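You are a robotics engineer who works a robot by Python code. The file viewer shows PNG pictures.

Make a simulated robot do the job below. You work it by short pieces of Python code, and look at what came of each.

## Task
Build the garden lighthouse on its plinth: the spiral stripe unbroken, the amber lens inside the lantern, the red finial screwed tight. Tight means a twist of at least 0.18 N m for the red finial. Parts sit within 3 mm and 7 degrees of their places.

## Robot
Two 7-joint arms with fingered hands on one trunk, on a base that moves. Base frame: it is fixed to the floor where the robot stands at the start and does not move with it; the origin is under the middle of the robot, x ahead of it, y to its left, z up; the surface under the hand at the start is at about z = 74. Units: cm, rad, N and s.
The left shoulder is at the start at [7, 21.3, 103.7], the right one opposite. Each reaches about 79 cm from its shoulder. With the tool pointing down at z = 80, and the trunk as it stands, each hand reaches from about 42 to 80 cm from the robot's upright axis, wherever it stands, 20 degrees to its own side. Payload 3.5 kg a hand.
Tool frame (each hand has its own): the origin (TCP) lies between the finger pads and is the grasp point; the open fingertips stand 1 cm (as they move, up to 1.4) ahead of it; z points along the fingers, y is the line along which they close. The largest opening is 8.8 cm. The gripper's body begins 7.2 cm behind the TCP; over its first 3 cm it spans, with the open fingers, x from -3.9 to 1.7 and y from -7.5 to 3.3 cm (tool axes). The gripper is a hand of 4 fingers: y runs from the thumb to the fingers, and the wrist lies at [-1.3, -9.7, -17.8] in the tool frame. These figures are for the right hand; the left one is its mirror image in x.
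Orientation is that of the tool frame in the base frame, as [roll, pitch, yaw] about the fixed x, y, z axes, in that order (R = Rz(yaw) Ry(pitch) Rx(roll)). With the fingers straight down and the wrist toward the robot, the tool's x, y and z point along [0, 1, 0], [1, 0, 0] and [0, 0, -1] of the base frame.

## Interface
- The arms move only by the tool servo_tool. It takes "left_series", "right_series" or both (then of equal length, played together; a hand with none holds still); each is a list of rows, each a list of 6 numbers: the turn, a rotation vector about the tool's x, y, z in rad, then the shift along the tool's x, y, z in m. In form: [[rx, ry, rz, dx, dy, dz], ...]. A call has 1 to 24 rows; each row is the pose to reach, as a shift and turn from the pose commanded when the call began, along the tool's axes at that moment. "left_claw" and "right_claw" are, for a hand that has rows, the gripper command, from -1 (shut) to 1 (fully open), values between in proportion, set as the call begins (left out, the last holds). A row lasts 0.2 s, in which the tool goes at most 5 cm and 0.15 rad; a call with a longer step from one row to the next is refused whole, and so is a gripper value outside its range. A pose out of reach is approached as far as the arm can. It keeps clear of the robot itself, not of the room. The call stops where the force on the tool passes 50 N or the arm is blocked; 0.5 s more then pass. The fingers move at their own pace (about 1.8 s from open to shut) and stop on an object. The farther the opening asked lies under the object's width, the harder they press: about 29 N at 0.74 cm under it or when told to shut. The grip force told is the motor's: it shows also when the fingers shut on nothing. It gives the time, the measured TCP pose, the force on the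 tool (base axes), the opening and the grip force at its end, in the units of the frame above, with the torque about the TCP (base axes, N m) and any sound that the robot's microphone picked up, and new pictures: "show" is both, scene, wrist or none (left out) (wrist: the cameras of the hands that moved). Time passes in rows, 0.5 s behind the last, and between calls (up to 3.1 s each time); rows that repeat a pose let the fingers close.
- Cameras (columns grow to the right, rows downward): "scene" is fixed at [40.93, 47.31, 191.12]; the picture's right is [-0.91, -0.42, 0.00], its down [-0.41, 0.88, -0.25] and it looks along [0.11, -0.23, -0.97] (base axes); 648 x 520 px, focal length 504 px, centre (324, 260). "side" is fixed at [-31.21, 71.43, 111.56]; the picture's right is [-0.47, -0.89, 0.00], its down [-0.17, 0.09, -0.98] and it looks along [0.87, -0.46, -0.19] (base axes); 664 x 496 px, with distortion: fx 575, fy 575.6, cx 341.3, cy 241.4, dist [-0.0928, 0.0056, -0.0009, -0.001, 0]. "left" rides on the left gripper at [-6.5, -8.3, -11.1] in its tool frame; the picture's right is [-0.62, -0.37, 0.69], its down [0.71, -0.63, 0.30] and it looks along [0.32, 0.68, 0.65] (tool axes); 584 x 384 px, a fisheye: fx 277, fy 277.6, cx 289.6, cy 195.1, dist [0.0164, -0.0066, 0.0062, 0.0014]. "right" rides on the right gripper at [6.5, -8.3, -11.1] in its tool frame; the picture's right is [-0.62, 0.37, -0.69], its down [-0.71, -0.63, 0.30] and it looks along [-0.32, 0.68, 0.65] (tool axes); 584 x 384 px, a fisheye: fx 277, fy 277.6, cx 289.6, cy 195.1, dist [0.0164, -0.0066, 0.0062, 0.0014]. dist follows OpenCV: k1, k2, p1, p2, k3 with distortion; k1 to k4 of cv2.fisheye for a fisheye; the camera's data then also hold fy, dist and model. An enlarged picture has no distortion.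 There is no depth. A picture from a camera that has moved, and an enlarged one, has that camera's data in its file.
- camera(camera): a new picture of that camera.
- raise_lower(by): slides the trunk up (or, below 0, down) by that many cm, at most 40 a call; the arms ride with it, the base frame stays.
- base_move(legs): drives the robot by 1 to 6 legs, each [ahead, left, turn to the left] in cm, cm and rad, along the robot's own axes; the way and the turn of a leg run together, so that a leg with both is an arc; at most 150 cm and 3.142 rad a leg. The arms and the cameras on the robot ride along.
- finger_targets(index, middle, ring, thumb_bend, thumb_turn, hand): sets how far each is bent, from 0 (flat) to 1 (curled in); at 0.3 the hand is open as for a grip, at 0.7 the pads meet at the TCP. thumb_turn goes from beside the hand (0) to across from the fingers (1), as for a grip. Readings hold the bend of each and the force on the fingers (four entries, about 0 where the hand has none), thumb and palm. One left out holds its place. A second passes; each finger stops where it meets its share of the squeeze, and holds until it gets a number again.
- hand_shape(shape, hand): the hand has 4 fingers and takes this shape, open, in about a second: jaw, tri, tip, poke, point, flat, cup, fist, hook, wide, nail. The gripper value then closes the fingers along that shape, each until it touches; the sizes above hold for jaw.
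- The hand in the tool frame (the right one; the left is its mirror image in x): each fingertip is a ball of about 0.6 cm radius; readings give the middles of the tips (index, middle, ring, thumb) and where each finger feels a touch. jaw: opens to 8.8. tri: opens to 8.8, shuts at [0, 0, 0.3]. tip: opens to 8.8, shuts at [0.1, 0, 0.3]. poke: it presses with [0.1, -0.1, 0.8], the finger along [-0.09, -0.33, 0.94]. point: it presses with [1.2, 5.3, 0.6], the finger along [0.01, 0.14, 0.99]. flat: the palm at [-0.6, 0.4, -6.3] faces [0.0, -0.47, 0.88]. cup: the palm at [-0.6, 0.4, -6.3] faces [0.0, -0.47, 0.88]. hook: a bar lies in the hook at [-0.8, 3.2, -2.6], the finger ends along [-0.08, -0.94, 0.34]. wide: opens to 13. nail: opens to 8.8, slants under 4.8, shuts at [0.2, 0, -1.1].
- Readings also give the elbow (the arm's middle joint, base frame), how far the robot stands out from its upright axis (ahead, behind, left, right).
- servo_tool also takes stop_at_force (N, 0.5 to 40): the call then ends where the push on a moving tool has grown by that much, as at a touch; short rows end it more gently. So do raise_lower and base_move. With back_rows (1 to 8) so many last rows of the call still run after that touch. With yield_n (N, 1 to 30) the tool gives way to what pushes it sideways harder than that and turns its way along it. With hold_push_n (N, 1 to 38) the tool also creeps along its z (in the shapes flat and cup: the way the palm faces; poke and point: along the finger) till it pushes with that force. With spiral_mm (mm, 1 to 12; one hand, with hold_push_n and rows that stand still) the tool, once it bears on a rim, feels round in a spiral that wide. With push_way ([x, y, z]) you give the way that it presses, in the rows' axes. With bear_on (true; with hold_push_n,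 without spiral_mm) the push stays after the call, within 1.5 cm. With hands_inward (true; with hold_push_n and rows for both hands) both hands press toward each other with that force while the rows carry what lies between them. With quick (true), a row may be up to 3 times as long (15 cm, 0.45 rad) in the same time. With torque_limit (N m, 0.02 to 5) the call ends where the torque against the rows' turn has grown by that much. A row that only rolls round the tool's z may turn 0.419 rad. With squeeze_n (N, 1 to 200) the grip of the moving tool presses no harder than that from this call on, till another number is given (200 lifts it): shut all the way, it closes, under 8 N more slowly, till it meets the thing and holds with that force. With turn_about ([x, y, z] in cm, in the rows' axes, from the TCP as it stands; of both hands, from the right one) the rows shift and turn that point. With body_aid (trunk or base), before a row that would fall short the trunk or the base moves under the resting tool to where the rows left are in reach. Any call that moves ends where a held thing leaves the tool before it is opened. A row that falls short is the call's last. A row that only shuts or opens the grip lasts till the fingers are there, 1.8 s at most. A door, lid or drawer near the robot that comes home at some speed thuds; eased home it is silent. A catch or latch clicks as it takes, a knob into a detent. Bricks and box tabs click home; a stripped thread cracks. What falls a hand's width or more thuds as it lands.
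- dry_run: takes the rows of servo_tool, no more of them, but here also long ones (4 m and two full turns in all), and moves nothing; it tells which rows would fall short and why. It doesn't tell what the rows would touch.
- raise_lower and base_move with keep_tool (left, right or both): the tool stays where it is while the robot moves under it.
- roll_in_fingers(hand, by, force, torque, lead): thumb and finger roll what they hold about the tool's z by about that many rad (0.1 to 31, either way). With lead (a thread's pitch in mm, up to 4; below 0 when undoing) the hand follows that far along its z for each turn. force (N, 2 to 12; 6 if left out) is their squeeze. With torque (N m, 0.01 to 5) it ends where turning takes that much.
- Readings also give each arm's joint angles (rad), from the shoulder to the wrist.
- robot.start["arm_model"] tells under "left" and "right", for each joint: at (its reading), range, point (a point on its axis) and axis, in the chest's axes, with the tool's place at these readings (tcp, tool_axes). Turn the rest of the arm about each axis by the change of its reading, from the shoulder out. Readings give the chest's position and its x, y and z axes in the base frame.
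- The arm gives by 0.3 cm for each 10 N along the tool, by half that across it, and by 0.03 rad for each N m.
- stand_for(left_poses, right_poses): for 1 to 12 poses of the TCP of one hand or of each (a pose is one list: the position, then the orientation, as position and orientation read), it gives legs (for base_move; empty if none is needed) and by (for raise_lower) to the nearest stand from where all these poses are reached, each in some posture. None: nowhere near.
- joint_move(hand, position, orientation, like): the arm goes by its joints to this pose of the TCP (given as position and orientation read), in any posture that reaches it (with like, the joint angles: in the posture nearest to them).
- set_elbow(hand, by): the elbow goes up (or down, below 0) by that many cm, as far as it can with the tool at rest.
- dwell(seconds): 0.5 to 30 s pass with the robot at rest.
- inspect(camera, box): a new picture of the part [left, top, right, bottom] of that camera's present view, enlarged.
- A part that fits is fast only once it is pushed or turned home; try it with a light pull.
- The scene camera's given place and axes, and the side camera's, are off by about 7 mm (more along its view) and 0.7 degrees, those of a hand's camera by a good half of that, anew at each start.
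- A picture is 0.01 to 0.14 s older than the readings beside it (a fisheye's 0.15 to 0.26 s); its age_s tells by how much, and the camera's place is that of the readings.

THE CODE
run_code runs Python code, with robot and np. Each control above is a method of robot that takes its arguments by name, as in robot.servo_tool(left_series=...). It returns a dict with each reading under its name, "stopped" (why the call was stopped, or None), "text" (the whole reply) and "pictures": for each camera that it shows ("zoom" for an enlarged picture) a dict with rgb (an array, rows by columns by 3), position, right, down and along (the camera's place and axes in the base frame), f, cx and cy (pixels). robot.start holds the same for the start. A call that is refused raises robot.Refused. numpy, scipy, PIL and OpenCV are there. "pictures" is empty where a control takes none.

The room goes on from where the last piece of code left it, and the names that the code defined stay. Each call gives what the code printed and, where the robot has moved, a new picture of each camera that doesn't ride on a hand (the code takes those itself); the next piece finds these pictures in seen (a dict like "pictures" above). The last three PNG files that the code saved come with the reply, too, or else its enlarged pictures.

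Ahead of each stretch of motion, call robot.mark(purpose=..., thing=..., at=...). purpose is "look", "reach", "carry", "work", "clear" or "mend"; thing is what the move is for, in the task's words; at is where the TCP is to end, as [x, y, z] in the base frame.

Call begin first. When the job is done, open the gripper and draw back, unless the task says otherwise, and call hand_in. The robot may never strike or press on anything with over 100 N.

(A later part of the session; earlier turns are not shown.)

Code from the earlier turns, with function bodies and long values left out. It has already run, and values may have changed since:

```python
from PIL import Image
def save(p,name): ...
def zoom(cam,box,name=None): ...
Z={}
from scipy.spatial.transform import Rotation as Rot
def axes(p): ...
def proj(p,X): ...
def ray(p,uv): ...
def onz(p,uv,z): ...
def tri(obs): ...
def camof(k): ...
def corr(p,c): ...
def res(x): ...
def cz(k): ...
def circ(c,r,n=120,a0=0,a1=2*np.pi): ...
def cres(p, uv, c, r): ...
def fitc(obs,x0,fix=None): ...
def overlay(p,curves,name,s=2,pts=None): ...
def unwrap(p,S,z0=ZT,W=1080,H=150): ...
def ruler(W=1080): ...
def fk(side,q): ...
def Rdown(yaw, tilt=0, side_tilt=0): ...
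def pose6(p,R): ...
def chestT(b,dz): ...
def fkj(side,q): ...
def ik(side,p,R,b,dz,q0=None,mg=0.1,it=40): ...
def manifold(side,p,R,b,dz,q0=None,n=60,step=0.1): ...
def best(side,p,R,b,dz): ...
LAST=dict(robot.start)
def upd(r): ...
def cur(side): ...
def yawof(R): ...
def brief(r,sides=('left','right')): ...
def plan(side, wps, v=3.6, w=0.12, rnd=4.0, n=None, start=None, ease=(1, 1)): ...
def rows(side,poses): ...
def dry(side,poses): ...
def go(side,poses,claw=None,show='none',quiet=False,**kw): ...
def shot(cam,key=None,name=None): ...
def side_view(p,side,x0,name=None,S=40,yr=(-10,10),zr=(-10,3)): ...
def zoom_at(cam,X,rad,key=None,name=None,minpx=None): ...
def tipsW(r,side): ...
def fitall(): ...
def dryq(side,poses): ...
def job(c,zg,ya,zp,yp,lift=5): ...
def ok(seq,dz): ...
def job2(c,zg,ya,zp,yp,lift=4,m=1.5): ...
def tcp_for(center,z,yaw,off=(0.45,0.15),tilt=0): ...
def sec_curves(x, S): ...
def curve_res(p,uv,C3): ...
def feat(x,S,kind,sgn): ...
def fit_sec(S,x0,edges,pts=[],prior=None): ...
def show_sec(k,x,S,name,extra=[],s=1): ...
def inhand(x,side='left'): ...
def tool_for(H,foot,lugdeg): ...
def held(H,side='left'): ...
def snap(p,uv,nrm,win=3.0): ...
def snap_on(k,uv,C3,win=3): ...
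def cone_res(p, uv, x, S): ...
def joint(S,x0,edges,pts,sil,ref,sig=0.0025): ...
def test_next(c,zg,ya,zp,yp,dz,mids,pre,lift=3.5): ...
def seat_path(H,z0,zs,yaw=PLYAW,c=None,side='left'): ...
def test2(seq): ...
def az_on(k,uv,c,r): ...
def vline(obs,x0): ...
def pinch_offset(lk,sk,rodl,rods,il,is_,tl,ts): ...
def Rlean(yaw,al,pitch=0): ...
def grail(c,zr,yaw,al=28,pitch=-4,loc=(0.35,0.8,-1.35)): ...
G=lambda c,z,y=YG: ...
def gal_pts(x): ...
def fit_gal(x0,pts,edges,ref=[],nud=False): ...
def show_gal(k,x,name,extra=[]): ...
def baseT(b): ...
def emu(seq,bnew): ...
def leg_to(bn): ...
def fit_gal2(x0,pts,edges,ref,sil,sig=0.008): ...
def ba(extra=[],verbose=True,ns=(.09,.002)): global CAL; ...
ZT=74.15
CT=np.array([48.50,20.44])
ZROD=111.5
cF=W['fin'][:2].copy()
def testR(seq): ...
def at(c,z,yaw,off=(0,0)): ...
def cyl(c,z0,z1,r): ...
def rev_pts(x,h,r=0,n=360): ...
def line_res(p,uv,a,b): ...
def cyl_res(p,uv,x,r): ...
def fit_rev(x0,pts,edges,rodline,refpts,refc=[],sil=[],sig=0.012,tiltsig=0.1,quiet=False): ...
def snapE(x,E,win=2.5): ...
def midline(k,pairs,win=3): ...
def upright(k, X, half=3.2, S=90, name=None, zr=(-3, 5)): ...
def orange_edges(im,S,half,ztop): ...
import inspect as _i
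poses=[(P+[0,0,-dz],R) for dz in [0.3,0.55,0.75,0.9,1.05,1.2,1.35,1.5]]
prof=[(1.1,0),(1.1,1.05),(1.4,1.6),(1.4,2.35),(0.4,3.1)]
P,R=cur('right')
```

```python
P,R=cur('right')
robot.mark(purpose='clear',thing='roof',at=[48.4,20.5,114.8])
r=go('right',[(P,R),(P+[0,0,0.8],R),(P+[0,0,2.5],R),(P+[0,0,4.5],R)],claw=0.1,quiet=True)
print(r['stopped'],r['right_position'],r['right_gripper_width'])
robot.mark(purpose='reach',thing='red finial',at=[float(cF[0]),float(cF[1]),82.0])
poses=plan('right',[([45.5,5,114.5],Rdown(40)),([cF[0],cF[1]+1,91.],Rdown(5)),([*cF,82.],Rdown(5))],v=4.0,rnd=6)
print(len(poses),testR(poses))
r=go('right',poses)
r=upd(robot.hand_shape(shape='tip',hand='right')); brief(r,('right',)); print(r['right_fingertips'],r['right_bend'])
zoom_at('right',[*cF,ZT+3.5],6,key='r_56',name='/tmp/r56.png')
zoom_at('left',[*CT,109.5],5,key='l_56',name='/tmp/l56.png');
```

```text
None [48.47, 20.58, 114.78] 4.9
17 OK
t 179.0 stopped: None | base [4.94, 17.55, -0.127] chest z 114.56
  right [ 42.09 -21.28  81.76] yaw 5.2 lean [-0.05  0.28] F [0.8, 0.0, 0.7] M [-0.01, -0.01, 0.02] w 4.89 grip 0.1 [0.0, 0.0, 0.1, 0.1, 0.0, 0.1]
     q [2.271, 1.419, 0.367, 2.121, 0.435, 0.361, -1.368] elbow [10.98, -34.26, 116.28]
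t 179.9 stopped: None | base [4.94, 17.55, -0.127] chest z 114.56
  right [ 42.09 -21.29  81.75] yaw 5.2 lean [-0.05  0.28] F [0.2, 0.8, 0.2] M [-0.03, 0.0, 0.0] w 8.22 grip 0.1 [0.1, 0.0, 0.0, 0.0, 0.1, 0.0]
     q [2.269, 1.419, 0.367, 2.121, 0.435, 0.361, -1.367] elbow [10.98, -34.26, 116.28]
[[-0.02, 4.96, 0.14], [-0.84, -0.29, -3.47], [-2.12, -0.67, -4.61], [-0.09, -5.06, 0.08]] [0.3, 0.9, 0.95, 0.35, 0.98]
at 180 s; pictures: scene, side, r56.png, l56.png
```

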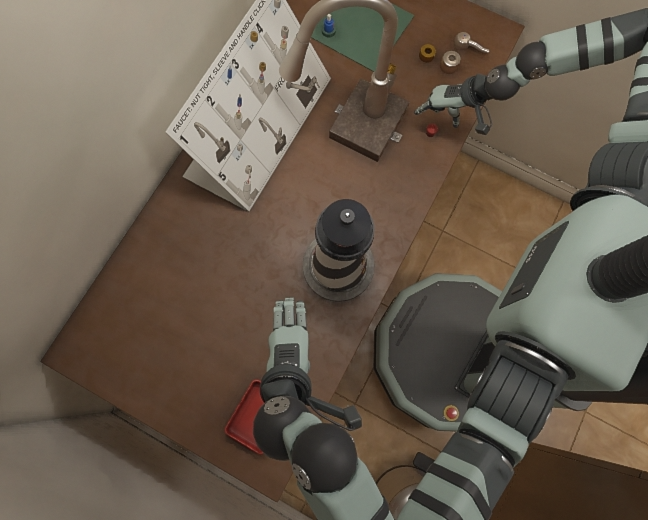

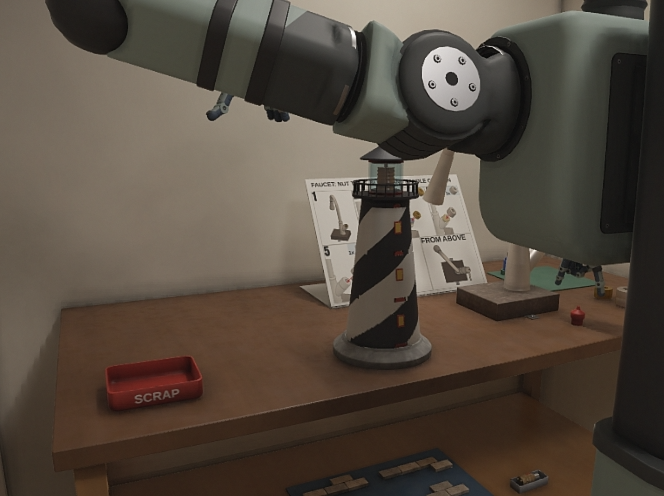

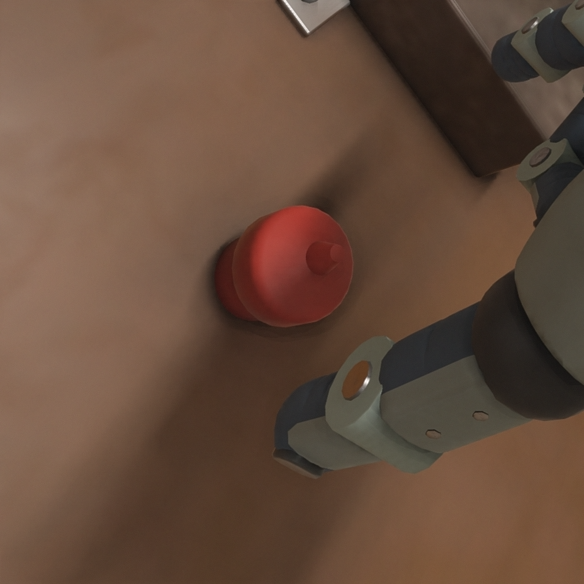

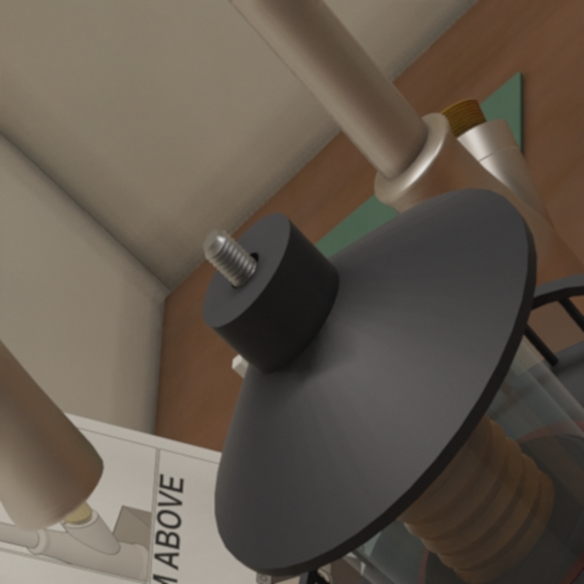

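```python
zoom_at('right',[*cF,ZT+2.2],3,key='r_57')
overlay(cz('r_57'),[circ([*cF[:2],ZT+h],r_,60) for r_,h in prof+[(0.2,3.8)]],'/tmp/oR.png',s=1)
zoom_at('left',[*CT,111.1],1.6,key='l_57')
im,u=upright('l_57',[*CT,ZROD],half=1.6,S=250,name='/tmp/u_l.png',zr=(-1.6,0.8))
zoom_at('scene',[*cF,ZT+2],4,key='sc_57')
overlay(cz('sc_57'),[circ([*cF[:2],ZT+h],r_,60) for r_,h in prof+[(0.2,3.8)]],'/tmp/oSc.png',s=1)
```

```text
l_57 right is [-0.91 -0.4 ]
at 180 s; pictures: oR.png, u_l.png, oSc.png
```

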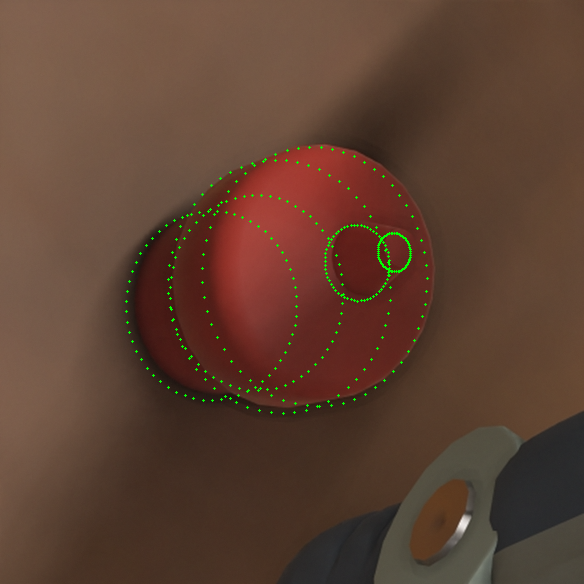

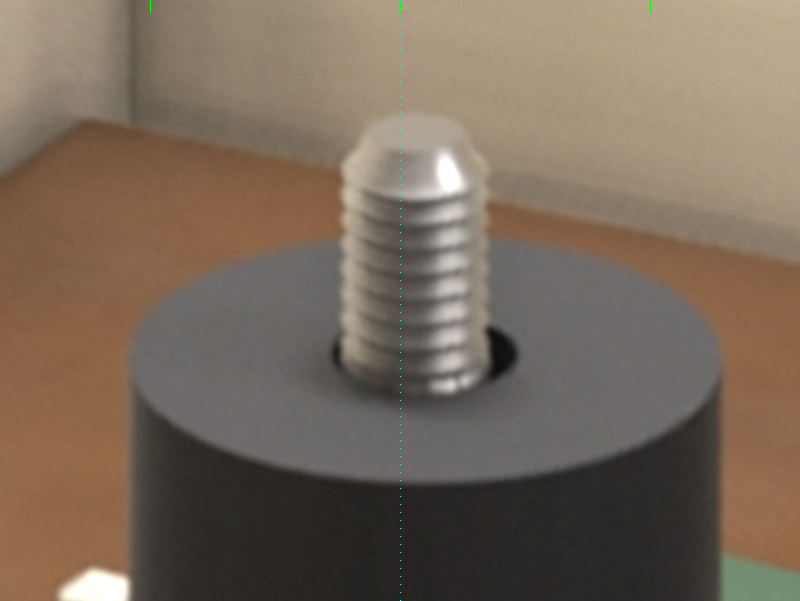

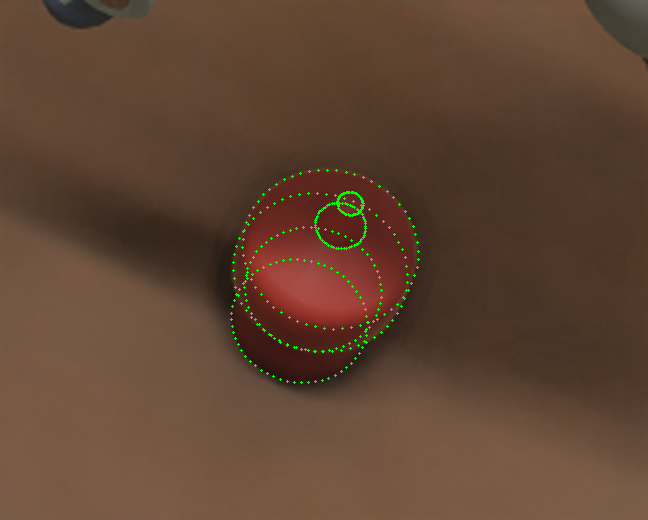

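```python
p=cz('r_57')
a=onz(p,np.array([[402,248]]),ZT+3.8)[0]; c0=proj(p,np.array([[*cF,ZT+2.35]]))[0]; b=onz(p,np.array([c0+[7,-3]]),ZT+2.35)[0]
print(a,b)
cF2=(a[:2]+b[:2])/2*0.7+0.3*cF
R=Rdown(5); tgt=np.r_[cF2,ZT+2.25]-R@np.array([0.0,-0.05,0])
print(tgt)
robot.mark(purpose='reach',thing='red finial',at=[float(v) for v in tgt])
poses=plan('right',[(np.r_[tgt[:2],79.5],R),(tgt,R)],v=1.5,rnd=1)
r=go('right',poses,claw=0.0,stop_at_force=5)
print(r['right_fingertips'])
zoom_at('right',[*cF,ZT+2.5],4,key='r_58',name='/tmp/r58.png'); zoom_at('side',[*cF,ZT+3],5,key='si_58',name='/tmp/s58.png');zoom_at('scene',[*cF,ZT+3],5,key='sc_58',name='/tmp/sc58.png');
```

```text
[ 42.01 -21.47  77.95] [ 41.99 -21.46  76.5 ]
[ 42.02 -21.45  76.4 ]
t 182.6 stopped: None | base [4.94, 17.55, -0.127] chest z 114.56
  right [ 42.11 -21.39  76.44] yaw 5.2 lean [-0.05  0.28] F [0.6, -0.4, -0.2] M [-0.02, -0.01, 0.01] w 4.43 grip 0.0 [0.1, 0.1, 0.0, 0.0, 0.1, 0.1]
     q [1.995, 1.274, 0.354, 2.016, 0.12, 0.377, -1.403] elbow [15.2, -33.31, 115.8]
[[0.02, 2.79, 0.28], [-0.69, -0.31, -3.89], [-2.12, -0.67, -4.61], [-0.02, -2.85, 0.21]]
at 183 s; pictures: scene, side, r58.png, s58.png, sc58.png
```

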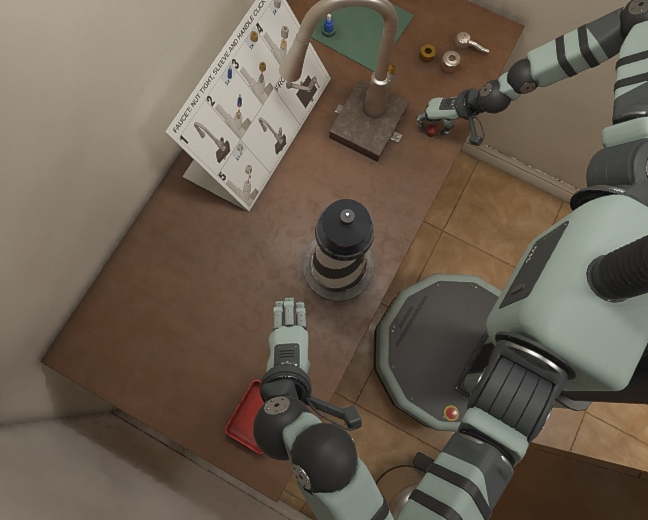

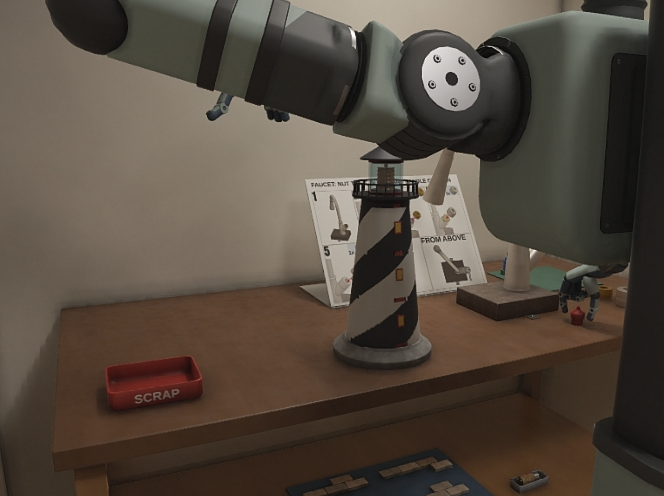

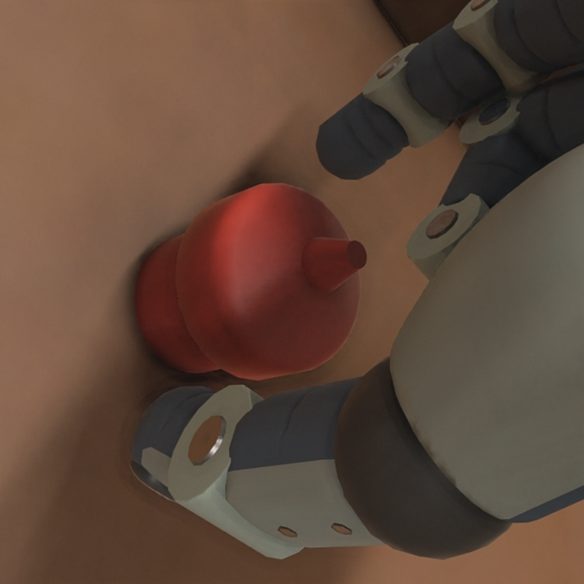

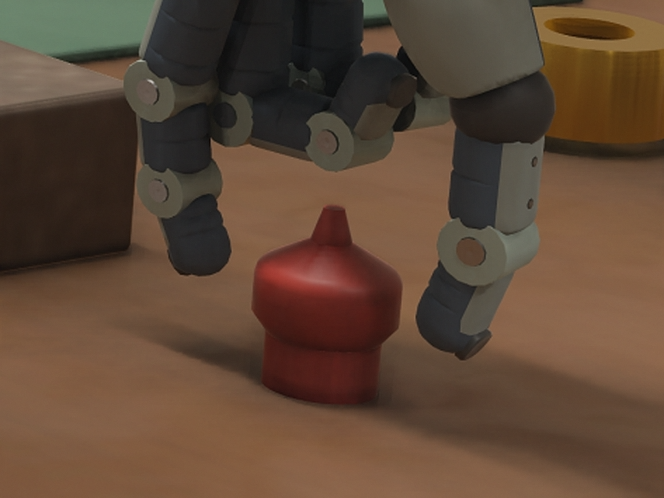

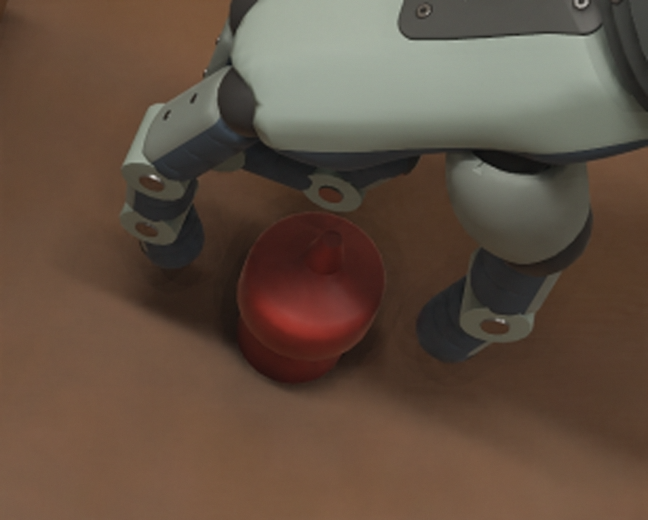

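```python
P,R=cur('right')
Pn=P+[0,0,-0.12]
r=go('right',[(Pn,R)]*6,claw=-1,squeeze_n=6)
print(r['right_fingertips'],r['right_touch'])
zoom_at('right',[*cF,ZT+2.5],4,key='r_59',name='/tmp/r59.png'); zoom_at('side',[*cF,ZT+3],5,key='si_59',name='/tmp/s59.png');zoom_at('scene',[*cF,ZT+3],5,key='sc_59',name='/tmp/sc59.png');
```

```text
t 184.2 stopped: None | base [4.94, 17.55, -0.127] chest z 114.56
  right [ 42.17 -21.52  76.3 ] yaw 5.2 lean [-0.05  0.28] F [-0.2, 0.1, 0.8] M [0.02, 0.02, -0.01] w 2.58 grip 5.8 [4.2, 0.0, 0.1, 0.0, 4.3, 0.0]
     q [1.991, 1.276, 0.353, 2.012, 0.115, 0.374, -1.407] elbow [14.78, -33.51, 115.96]
[[0.14, 1.71, 0.25], [-0.67, -0.36, -4.14], [-2.15, -0.61, -4.89], [-0.09, -1.87, 0.19]] [[0.08, 1.28, 0.41], None, None, [0.02, -1.44, 0.34]]
at 184 s; pictures: scene, side, r59.png, s59.png, sc59.png
```

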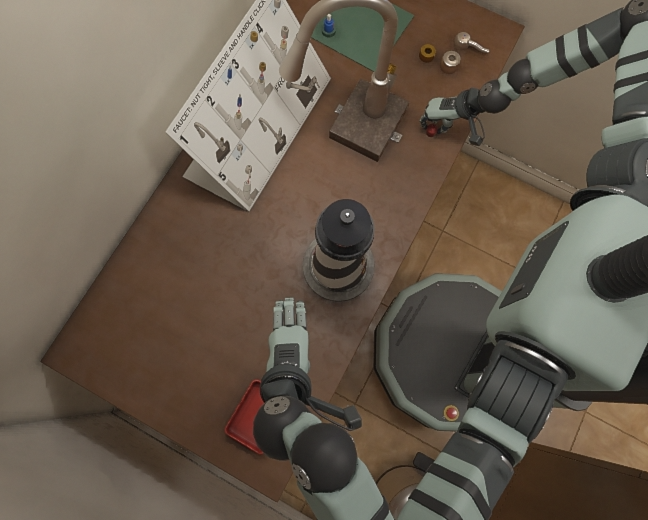

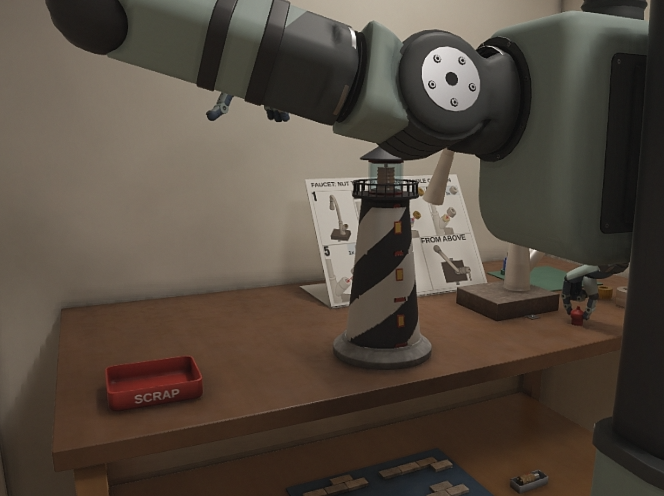

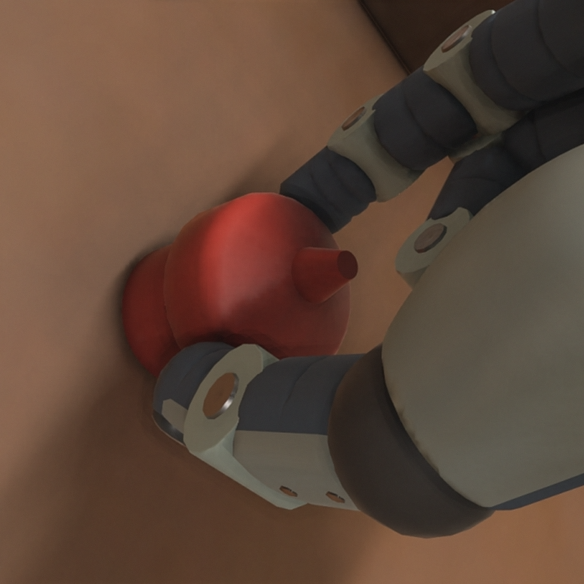

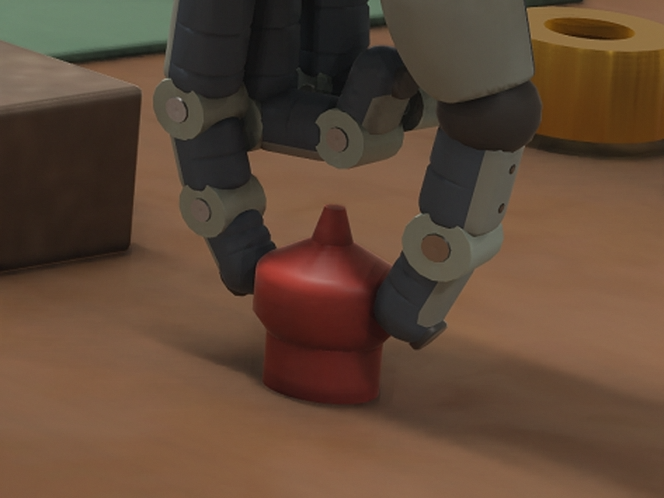

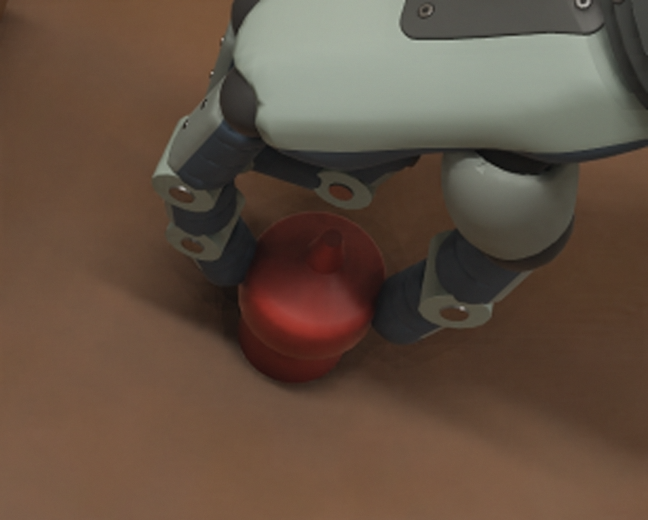

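```python
P,R=cur('right')
HF=(np.array([0.04,-0.08,2.17]),R.T@np.eye(3))
Rt=Rot.from_euler('z',55,degrees=True).as_matrix()@R
tg=np.array([*CT,112.45])-Rt@HF[0]
print(tg)
robot.mark(purpose='carry',thing='red finial',at=[float(v) for v in tg])
poses=plan('right',[(P+[0,0,8],R),([44.5,0,112.],Rdown(35)),(np.r_[tg[0]-0.8,tg[1]-7,117.],Rdown(55)),(tg+[0,0,1.6],Rt),(tg,Rt)],v=3.4,rnd=3.5)
print(len(poses),testR(poses)); print(np.array([p for p,_ in poses]))
r=go('right',poses)
print(r['right_fingertips'],r['right_touch'])
zoom_at('left',[*CT,113],4.5,key='l_60'); zoom_at('right',[*CT,112.5],4.5,key='r_60',name='/tmp/r60.png')
upright('l_60',[*CT,ZROD],half=3,S=120,name='/tmp/u_l.png',zr=(-2,5.5)); upright('r_60',[*CT,ZROD],half=3,S=90,name='/tmp/u_r.png',zr=(-6,6));
```

```text
[ 48.58  20.48 114.62]
22 OK
[[ 42.17 -21.52  77.34]
 [ 42.17 -21.52  80.  ]
 [ 42.2  -21.25  83.21]
 [ 42.33 -20.05  86.09]
 [ 42.54 -18.09  88.71]
 [ 42.76 -16.07  91.31]
 [ 42.98 -14.06  93.91]
 [ 43.2  -12.04  96.51]
 [ 43.42 -10.02  99.1 ]
 [ 43.63  -8.   101.7 ]
 [ 43.85  -5.98 104.3 ]
 [ 44.07  -3.96 106.9 ]
 [ 44.29  -1.94 109.49]
 [ 44.65   0.36 111.68]
 [ 45.26   3.13 113.16]
 [ 46.     6.14 114.28]
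 [ 46.73   9.16 115.39]
 [ 47.43  12.19 116.38]
 [ 47.97  15.33 116.71]
 [ 48.35  18.4  116.28]
 [ 48.53  19.98 115.11]
 [ 48.58  20.48 114.62]]
t 189.2 stopped: None | base [4.94, 17.55, -0.127] chest z 114.72
  right [ 48.52  20.84 114.57] yaw 59.5 lean [-0.05 -0.21] F [-0.2, 0.3, -0.1] M [0.0, 0.02, -0.02] w 2.52 grip 6.4 [4.5, 0.0, 0.1, 0.1, 4.7, 0.0]
     q [2.513, 0.206, 1.15, 1.698, 0.518, -0.545, -0.801] elbow [26.88, -10.36, 137.7]
[[0.14, 1.71, 0.25], [-0.71, -0.21, -4.93], [-2.08, -0.24, -5.51], [0.12, -1.8, 0.15]] [[0.03, 1.36, 0.32], None, None, [-0.08, -1.32, 0.19]]
l_60 right is [-0.91 -0.41]
r_60 right is [ 0.36 -0.93]
at 189 s; pictures: scene, side, r60.png, u_l.png, u_r.png
```

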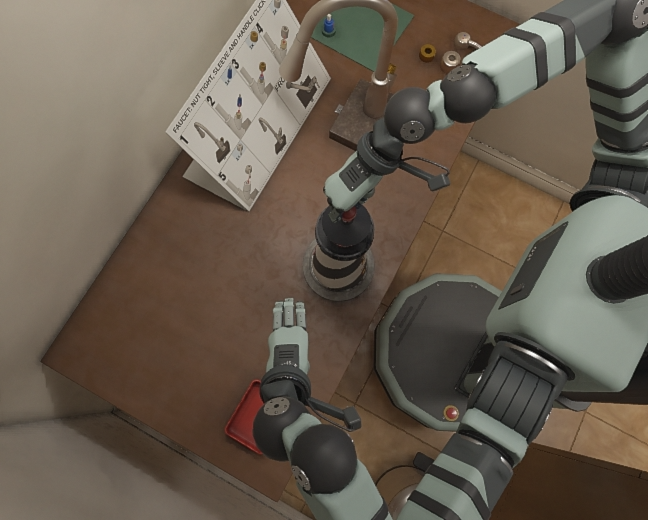

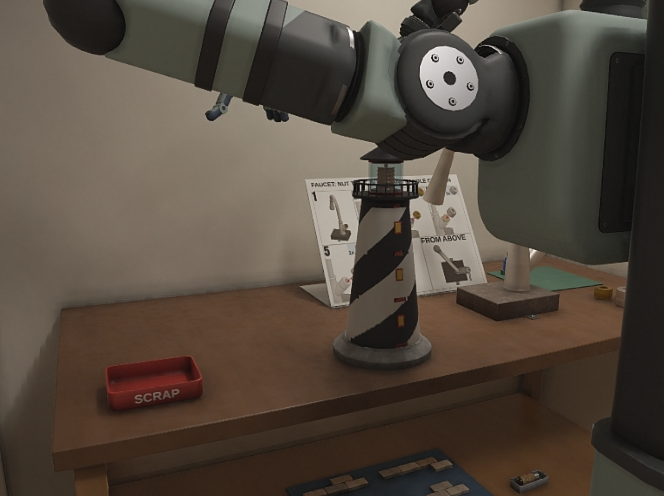

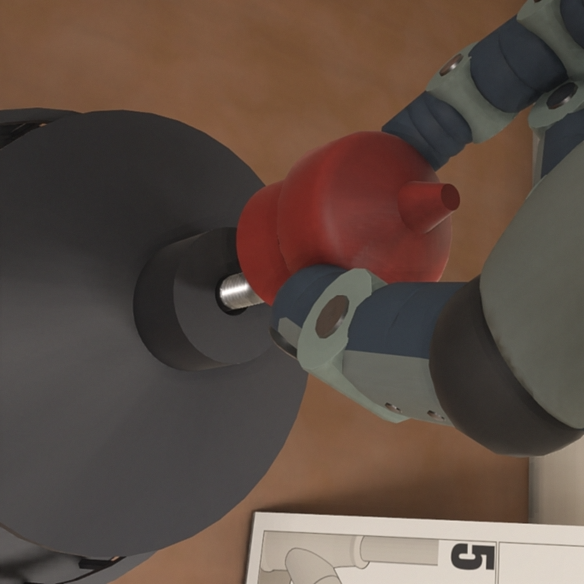

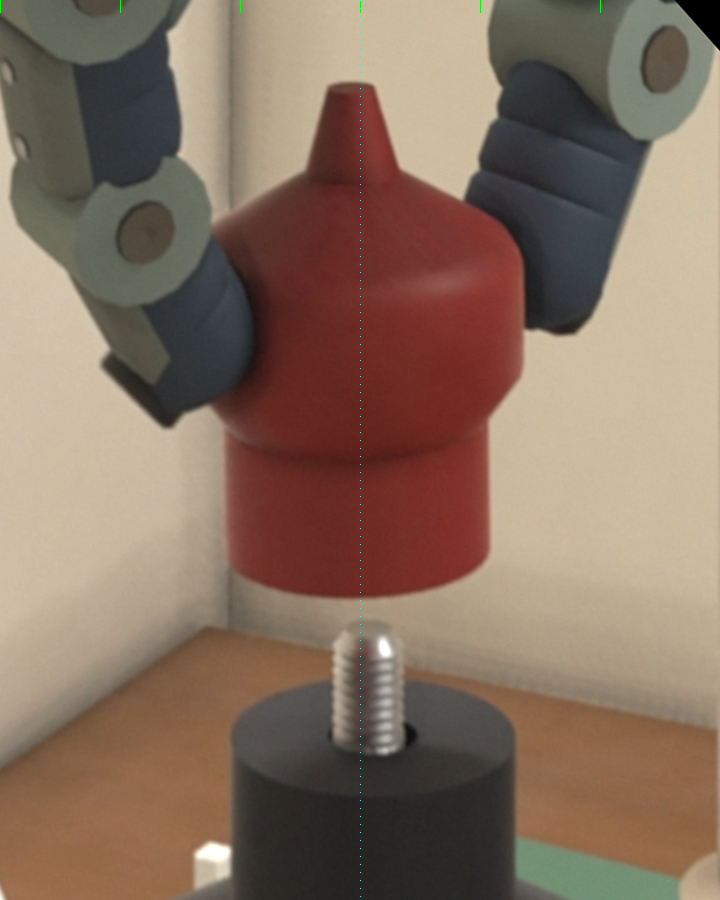

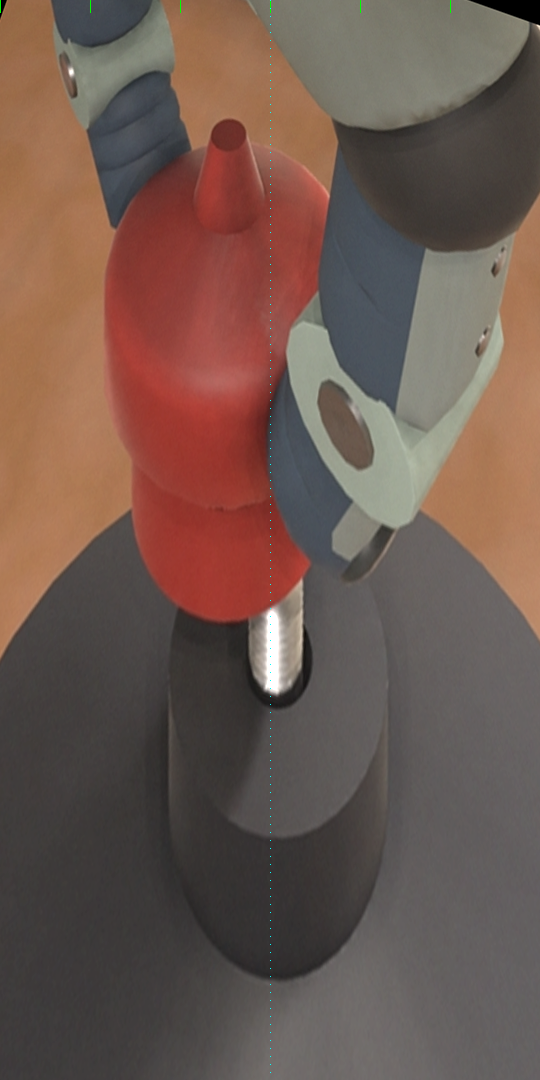

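```python
P,R=cur('right'); foot=P+R@HF[0]
dR=Rot.from_rotvec(np.radians([0.6,-0.35,0])).as_matrix()
P1=foot+np.array([0.116,-0.46,-0.42])+dR@(P-foot); R1=dR@R
r=go('right',[(P+(P1-P)*[0.6,0.6,0.3],R1),(P+(P1-P)*[1,1,0.7],R1),(P1,R1)],stop_at_force=2.5)
zoom_at('left',[*CT,113],4.5,key='l_61'); zoom_at('right',[*CT,112.5],4.5,key='r_61')
upright('l_61',[*CT,ZROD],half=3,S=120,name='/tmp/u_l.png',zr=(-2,5.5)); upright('r_61',[*CT,ZROD],half=3,S=90,name='/tmp/u_r.png',zr=(-6,6));
```

```text
t 191.0 stopped: None | base [4.94, 17.55, -0.127] chest z 114.72
  right [ 48.53  20.32 114.11] yaw 60.2 lean [0.15 0.48] F [-0.2, -0.7, -0.2] M [-0.02, -0.02, -0.01] w 2.52 grip 5.4 [4.7, 0.1, 0.0, 0.0, 4.6, 0.0]
     q [2.503, 0.229, 1.138, 1.719, 0.504, -0.531, -0.819] elbow [26.68, -11.25, 137.49]
l_61 right is [-0.91 -0.41]
r_61 right is [ 0.43 -0.9 ]
at 191 s; pictures: scene, side, u_l.png, u_r.png
```

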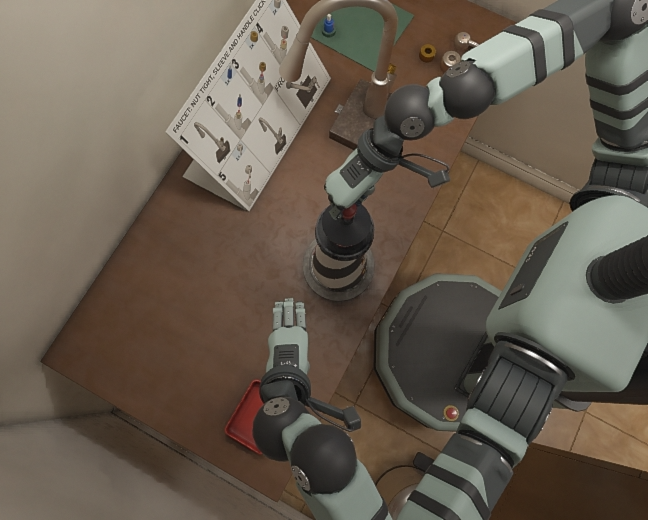

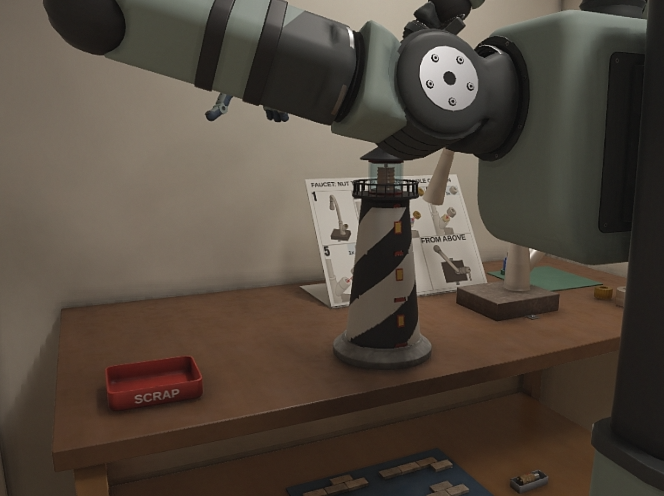

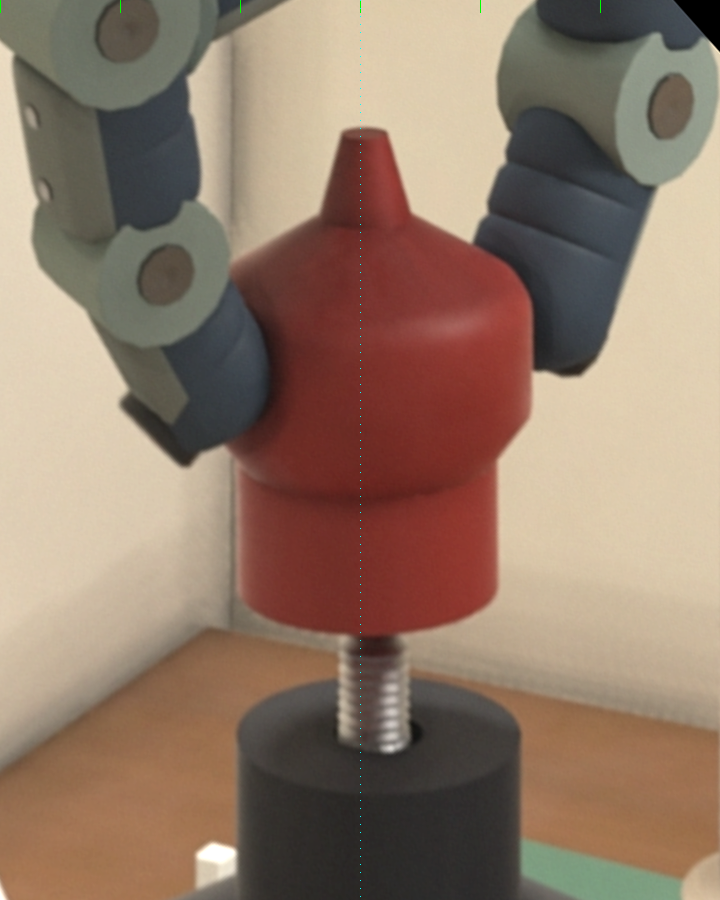

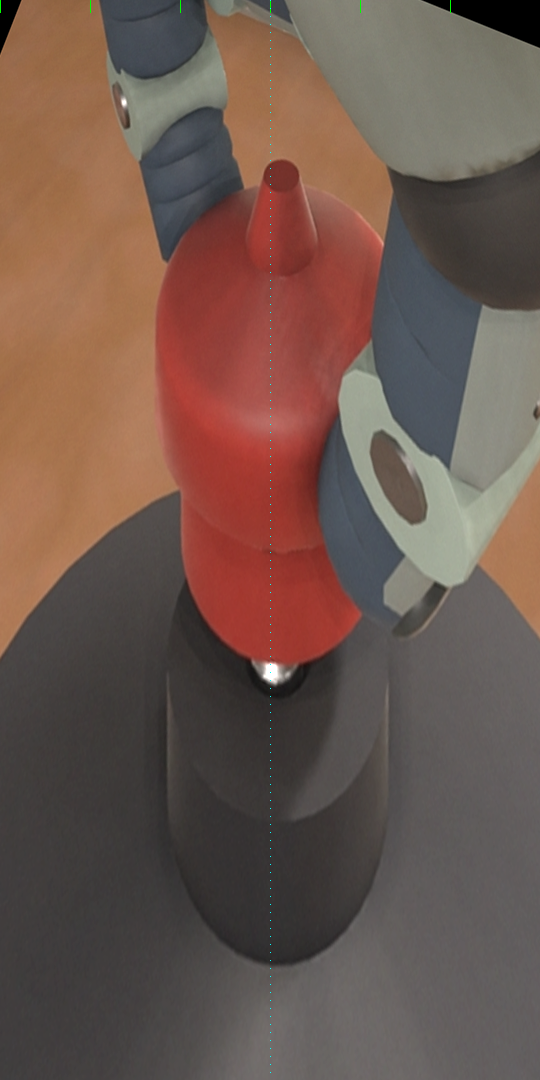

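```python
P,R=cur('right')
P1=P+np.array([-0.073,0.038,0])
r=go('right',[(P1+[0,0,-dz],R) for dz in [0.08,0.2,0.3,0.4,0.5,0.6,0.7,0.8,0.9,1.0]],stop_at_force=2.5)
print(r['right_fingertips'],r['right_touch'])
zoom_at('left',[*CT,113],4.5,key='l_62'); zoom_at('right',[*CT,112.5],4.5,key='r_62')
upright('l_62',[*CT,ZROD],half=3,S=120,name='/tmp/u_l.png',zr=(-2,5.5)); upright('r_62',[*CT,ZROD],half=3,S=90,name='/tmp/u_r.png',zr=(-6,6));
```

```text
t 193.5 stopped: stopped in row 10 (right hand): the force on the tool changed by as much as was asked; the commanded pose now lies on the row's line, as far along as the tool got | base [4.94, 17.55, -0.127] chest z 114.71
  right [ 48.45  20.27 113.31] yaw 60.2 lean [0.15 0.48] F [0.6, 1.9, 0.1] M [0.03, 0.01, 0.0] w 2.51 grip 5.6 [5.9, 0.0, 0.0, 0.0, 4.9, 0.1]
     q [2.494, 0.236, 1.133, 1.744, 0.497, -0.506, -0.819] elbow [26.96, -11.32, 137.28]
[[0.14, 1.71, 0.25], [-0.71, -0.21, -4.93], [-2.08, -0.24, -5.51], [0.0, -1.66, 0.21]] [[0.17, 1.45, 0.34], None, None, [-0.01, -1.3, 0.23]]
l_62 right is [-0.91 -0.4 ]
r_62 right is [ 0.43 -0.9 ]
at 194 s; pictures: scene, side, u_l.png, u_r.png
```

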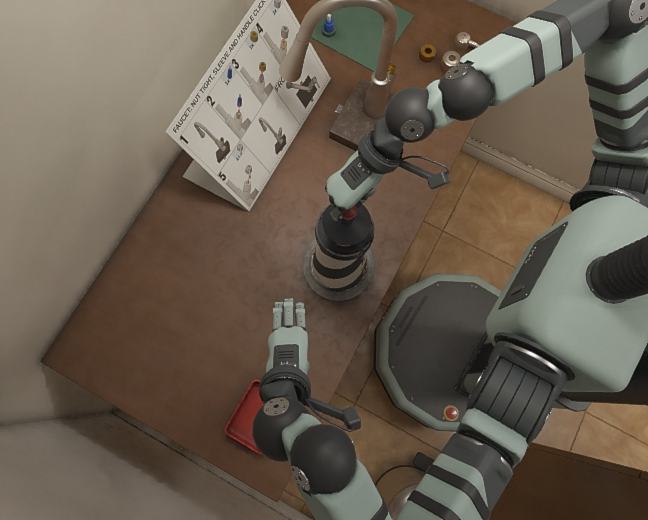

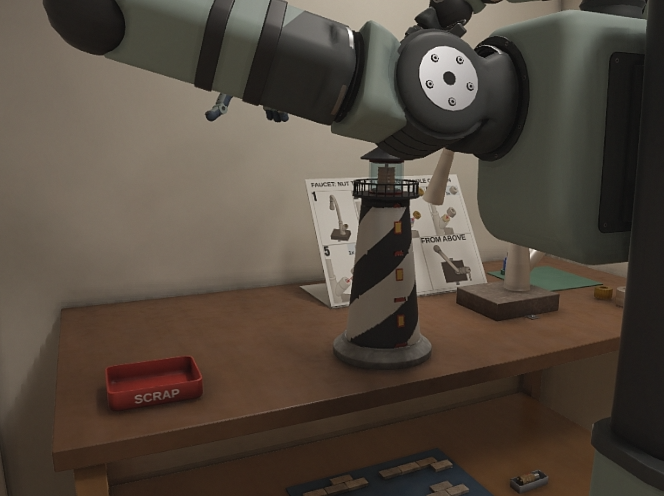

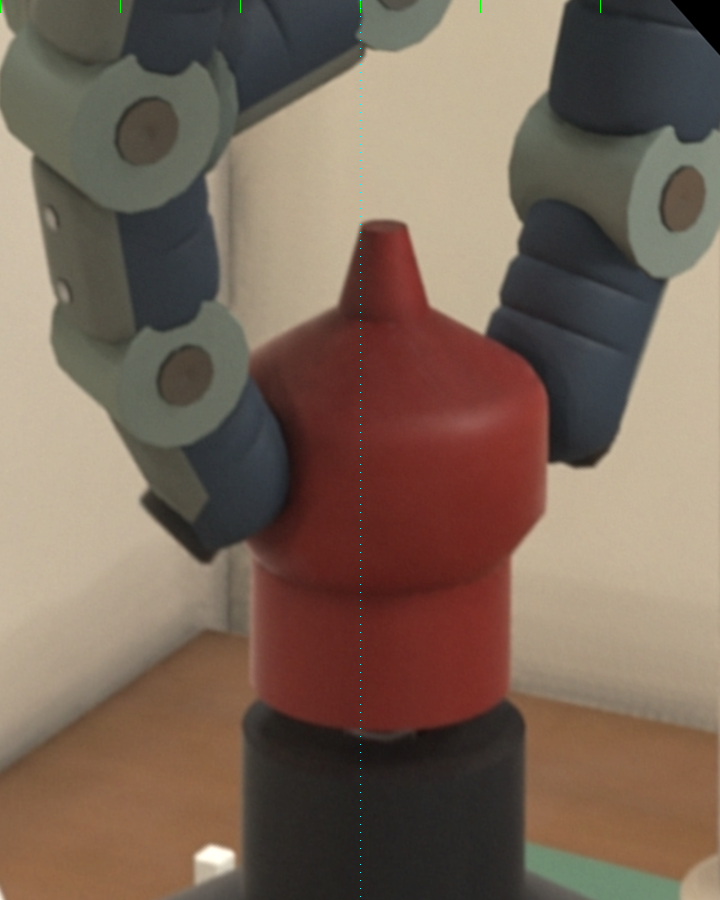

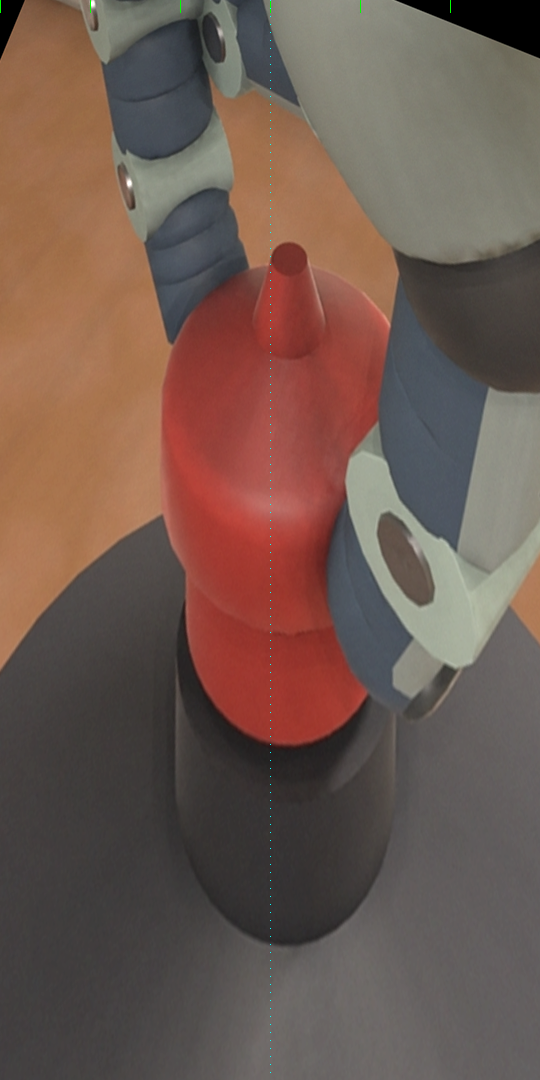

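```python
robot.mark(purpose='work',thing='red finial',at=[48.45,20.3,112.95])
r=upd(robot.roll_in_fingers(hand='right',by=6.3,force=6,torque=0.08,lead=1.0))
print(r['text'])
zoom_at('left',[*CT,113],4.5,key='l_63'); zoom_at('right',[*CT,112.5],4.5,key='r_63')
upright('l_63',[*CT,ZROD],half=3,S=120,name='/tmp/u_l.png',zr=(-2,5.5)); upright('r_63',[*CT,ZROD],half=3,S=90,name='/tmp/u_r.png',zr=(-6,6));
```

```text
clock: 214.0
left_position: [46.1, 44.19, 111.99]
left_orientation: [3.13, 0.006, 0.491]
left_contact_force: [0.2, 0.4, -0.4]
left_moment: [-0.01, 0.03, 0.01]
left_gripper_width: 12.92
left_finger_force: 0.1
left_shape: wide
left_bend: [0.13, 0.15, 0.12, 0.0, 1.0]
left_finger forces: [0.0, 0.0, 0.0, 0.1, 0.0, 0.1]
left_fingertips: [[-0.58, 7.03, -1.23], [0.9, 7.11, -1.09], [2.28, 7.11, -1.44], [-0.14, -7.09, -1.3]]
left_joint angles: [2.866, 1.356, 0.967, 1.955, 1.424, -0.684, -1.731]
left_elbow: [21.89, 65.38, 122.5]
right_position: [48.53, 20.1, 113.14]
right_orientation: [3.133, -0.001, 2.618]
right_contact_force: [0.1, -0.3, -0.7]
right_moment: [0.02, 0.02, 0.0]
right_gripper_width: 3.0
right_finger_force: 0.1
right_shape: tip
right_bend: [0.56, 0.95, 0.98, 0.6, 1.0]
right_finger forces: [0.0, 0.0, 0.0, 0.0, 0.0, 0.1]
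right_fingertips: [[0.73, 2.11, 0.29], [-0.71, -0.15, -4.36], [-2.09, -0.47, -5.0], [-0.56, -1.95, 0.29]]
right_joint angles: [2.494, 0.237, 1.131, 1.747, 0.496, -0.503, -0.819]
right_elbow: [26.96, -11.32, 137.28]
trunk travel left (down, up): [-71.0, 13.0]
robot x, y, heading: [4.94, 17.55, -0.127]
stands out: [47.4, 26.5, 56.7, 31.8]
chest position: [5.17, 17.63, 114.72]
chest axes: [[0.9914, -0.1305, -0.0023], [0.1305, 0.9915, -0.0016], [0.0025, 0.0013, 1.0]]
fingers rolled: 6.301
strokes: 10
l_63 right is [-0.91 -0.41]
r_63 right is [ 0.44 -0.9 ]
at 214 s; pictures: scene, side, u_l.png, u_r.png
```

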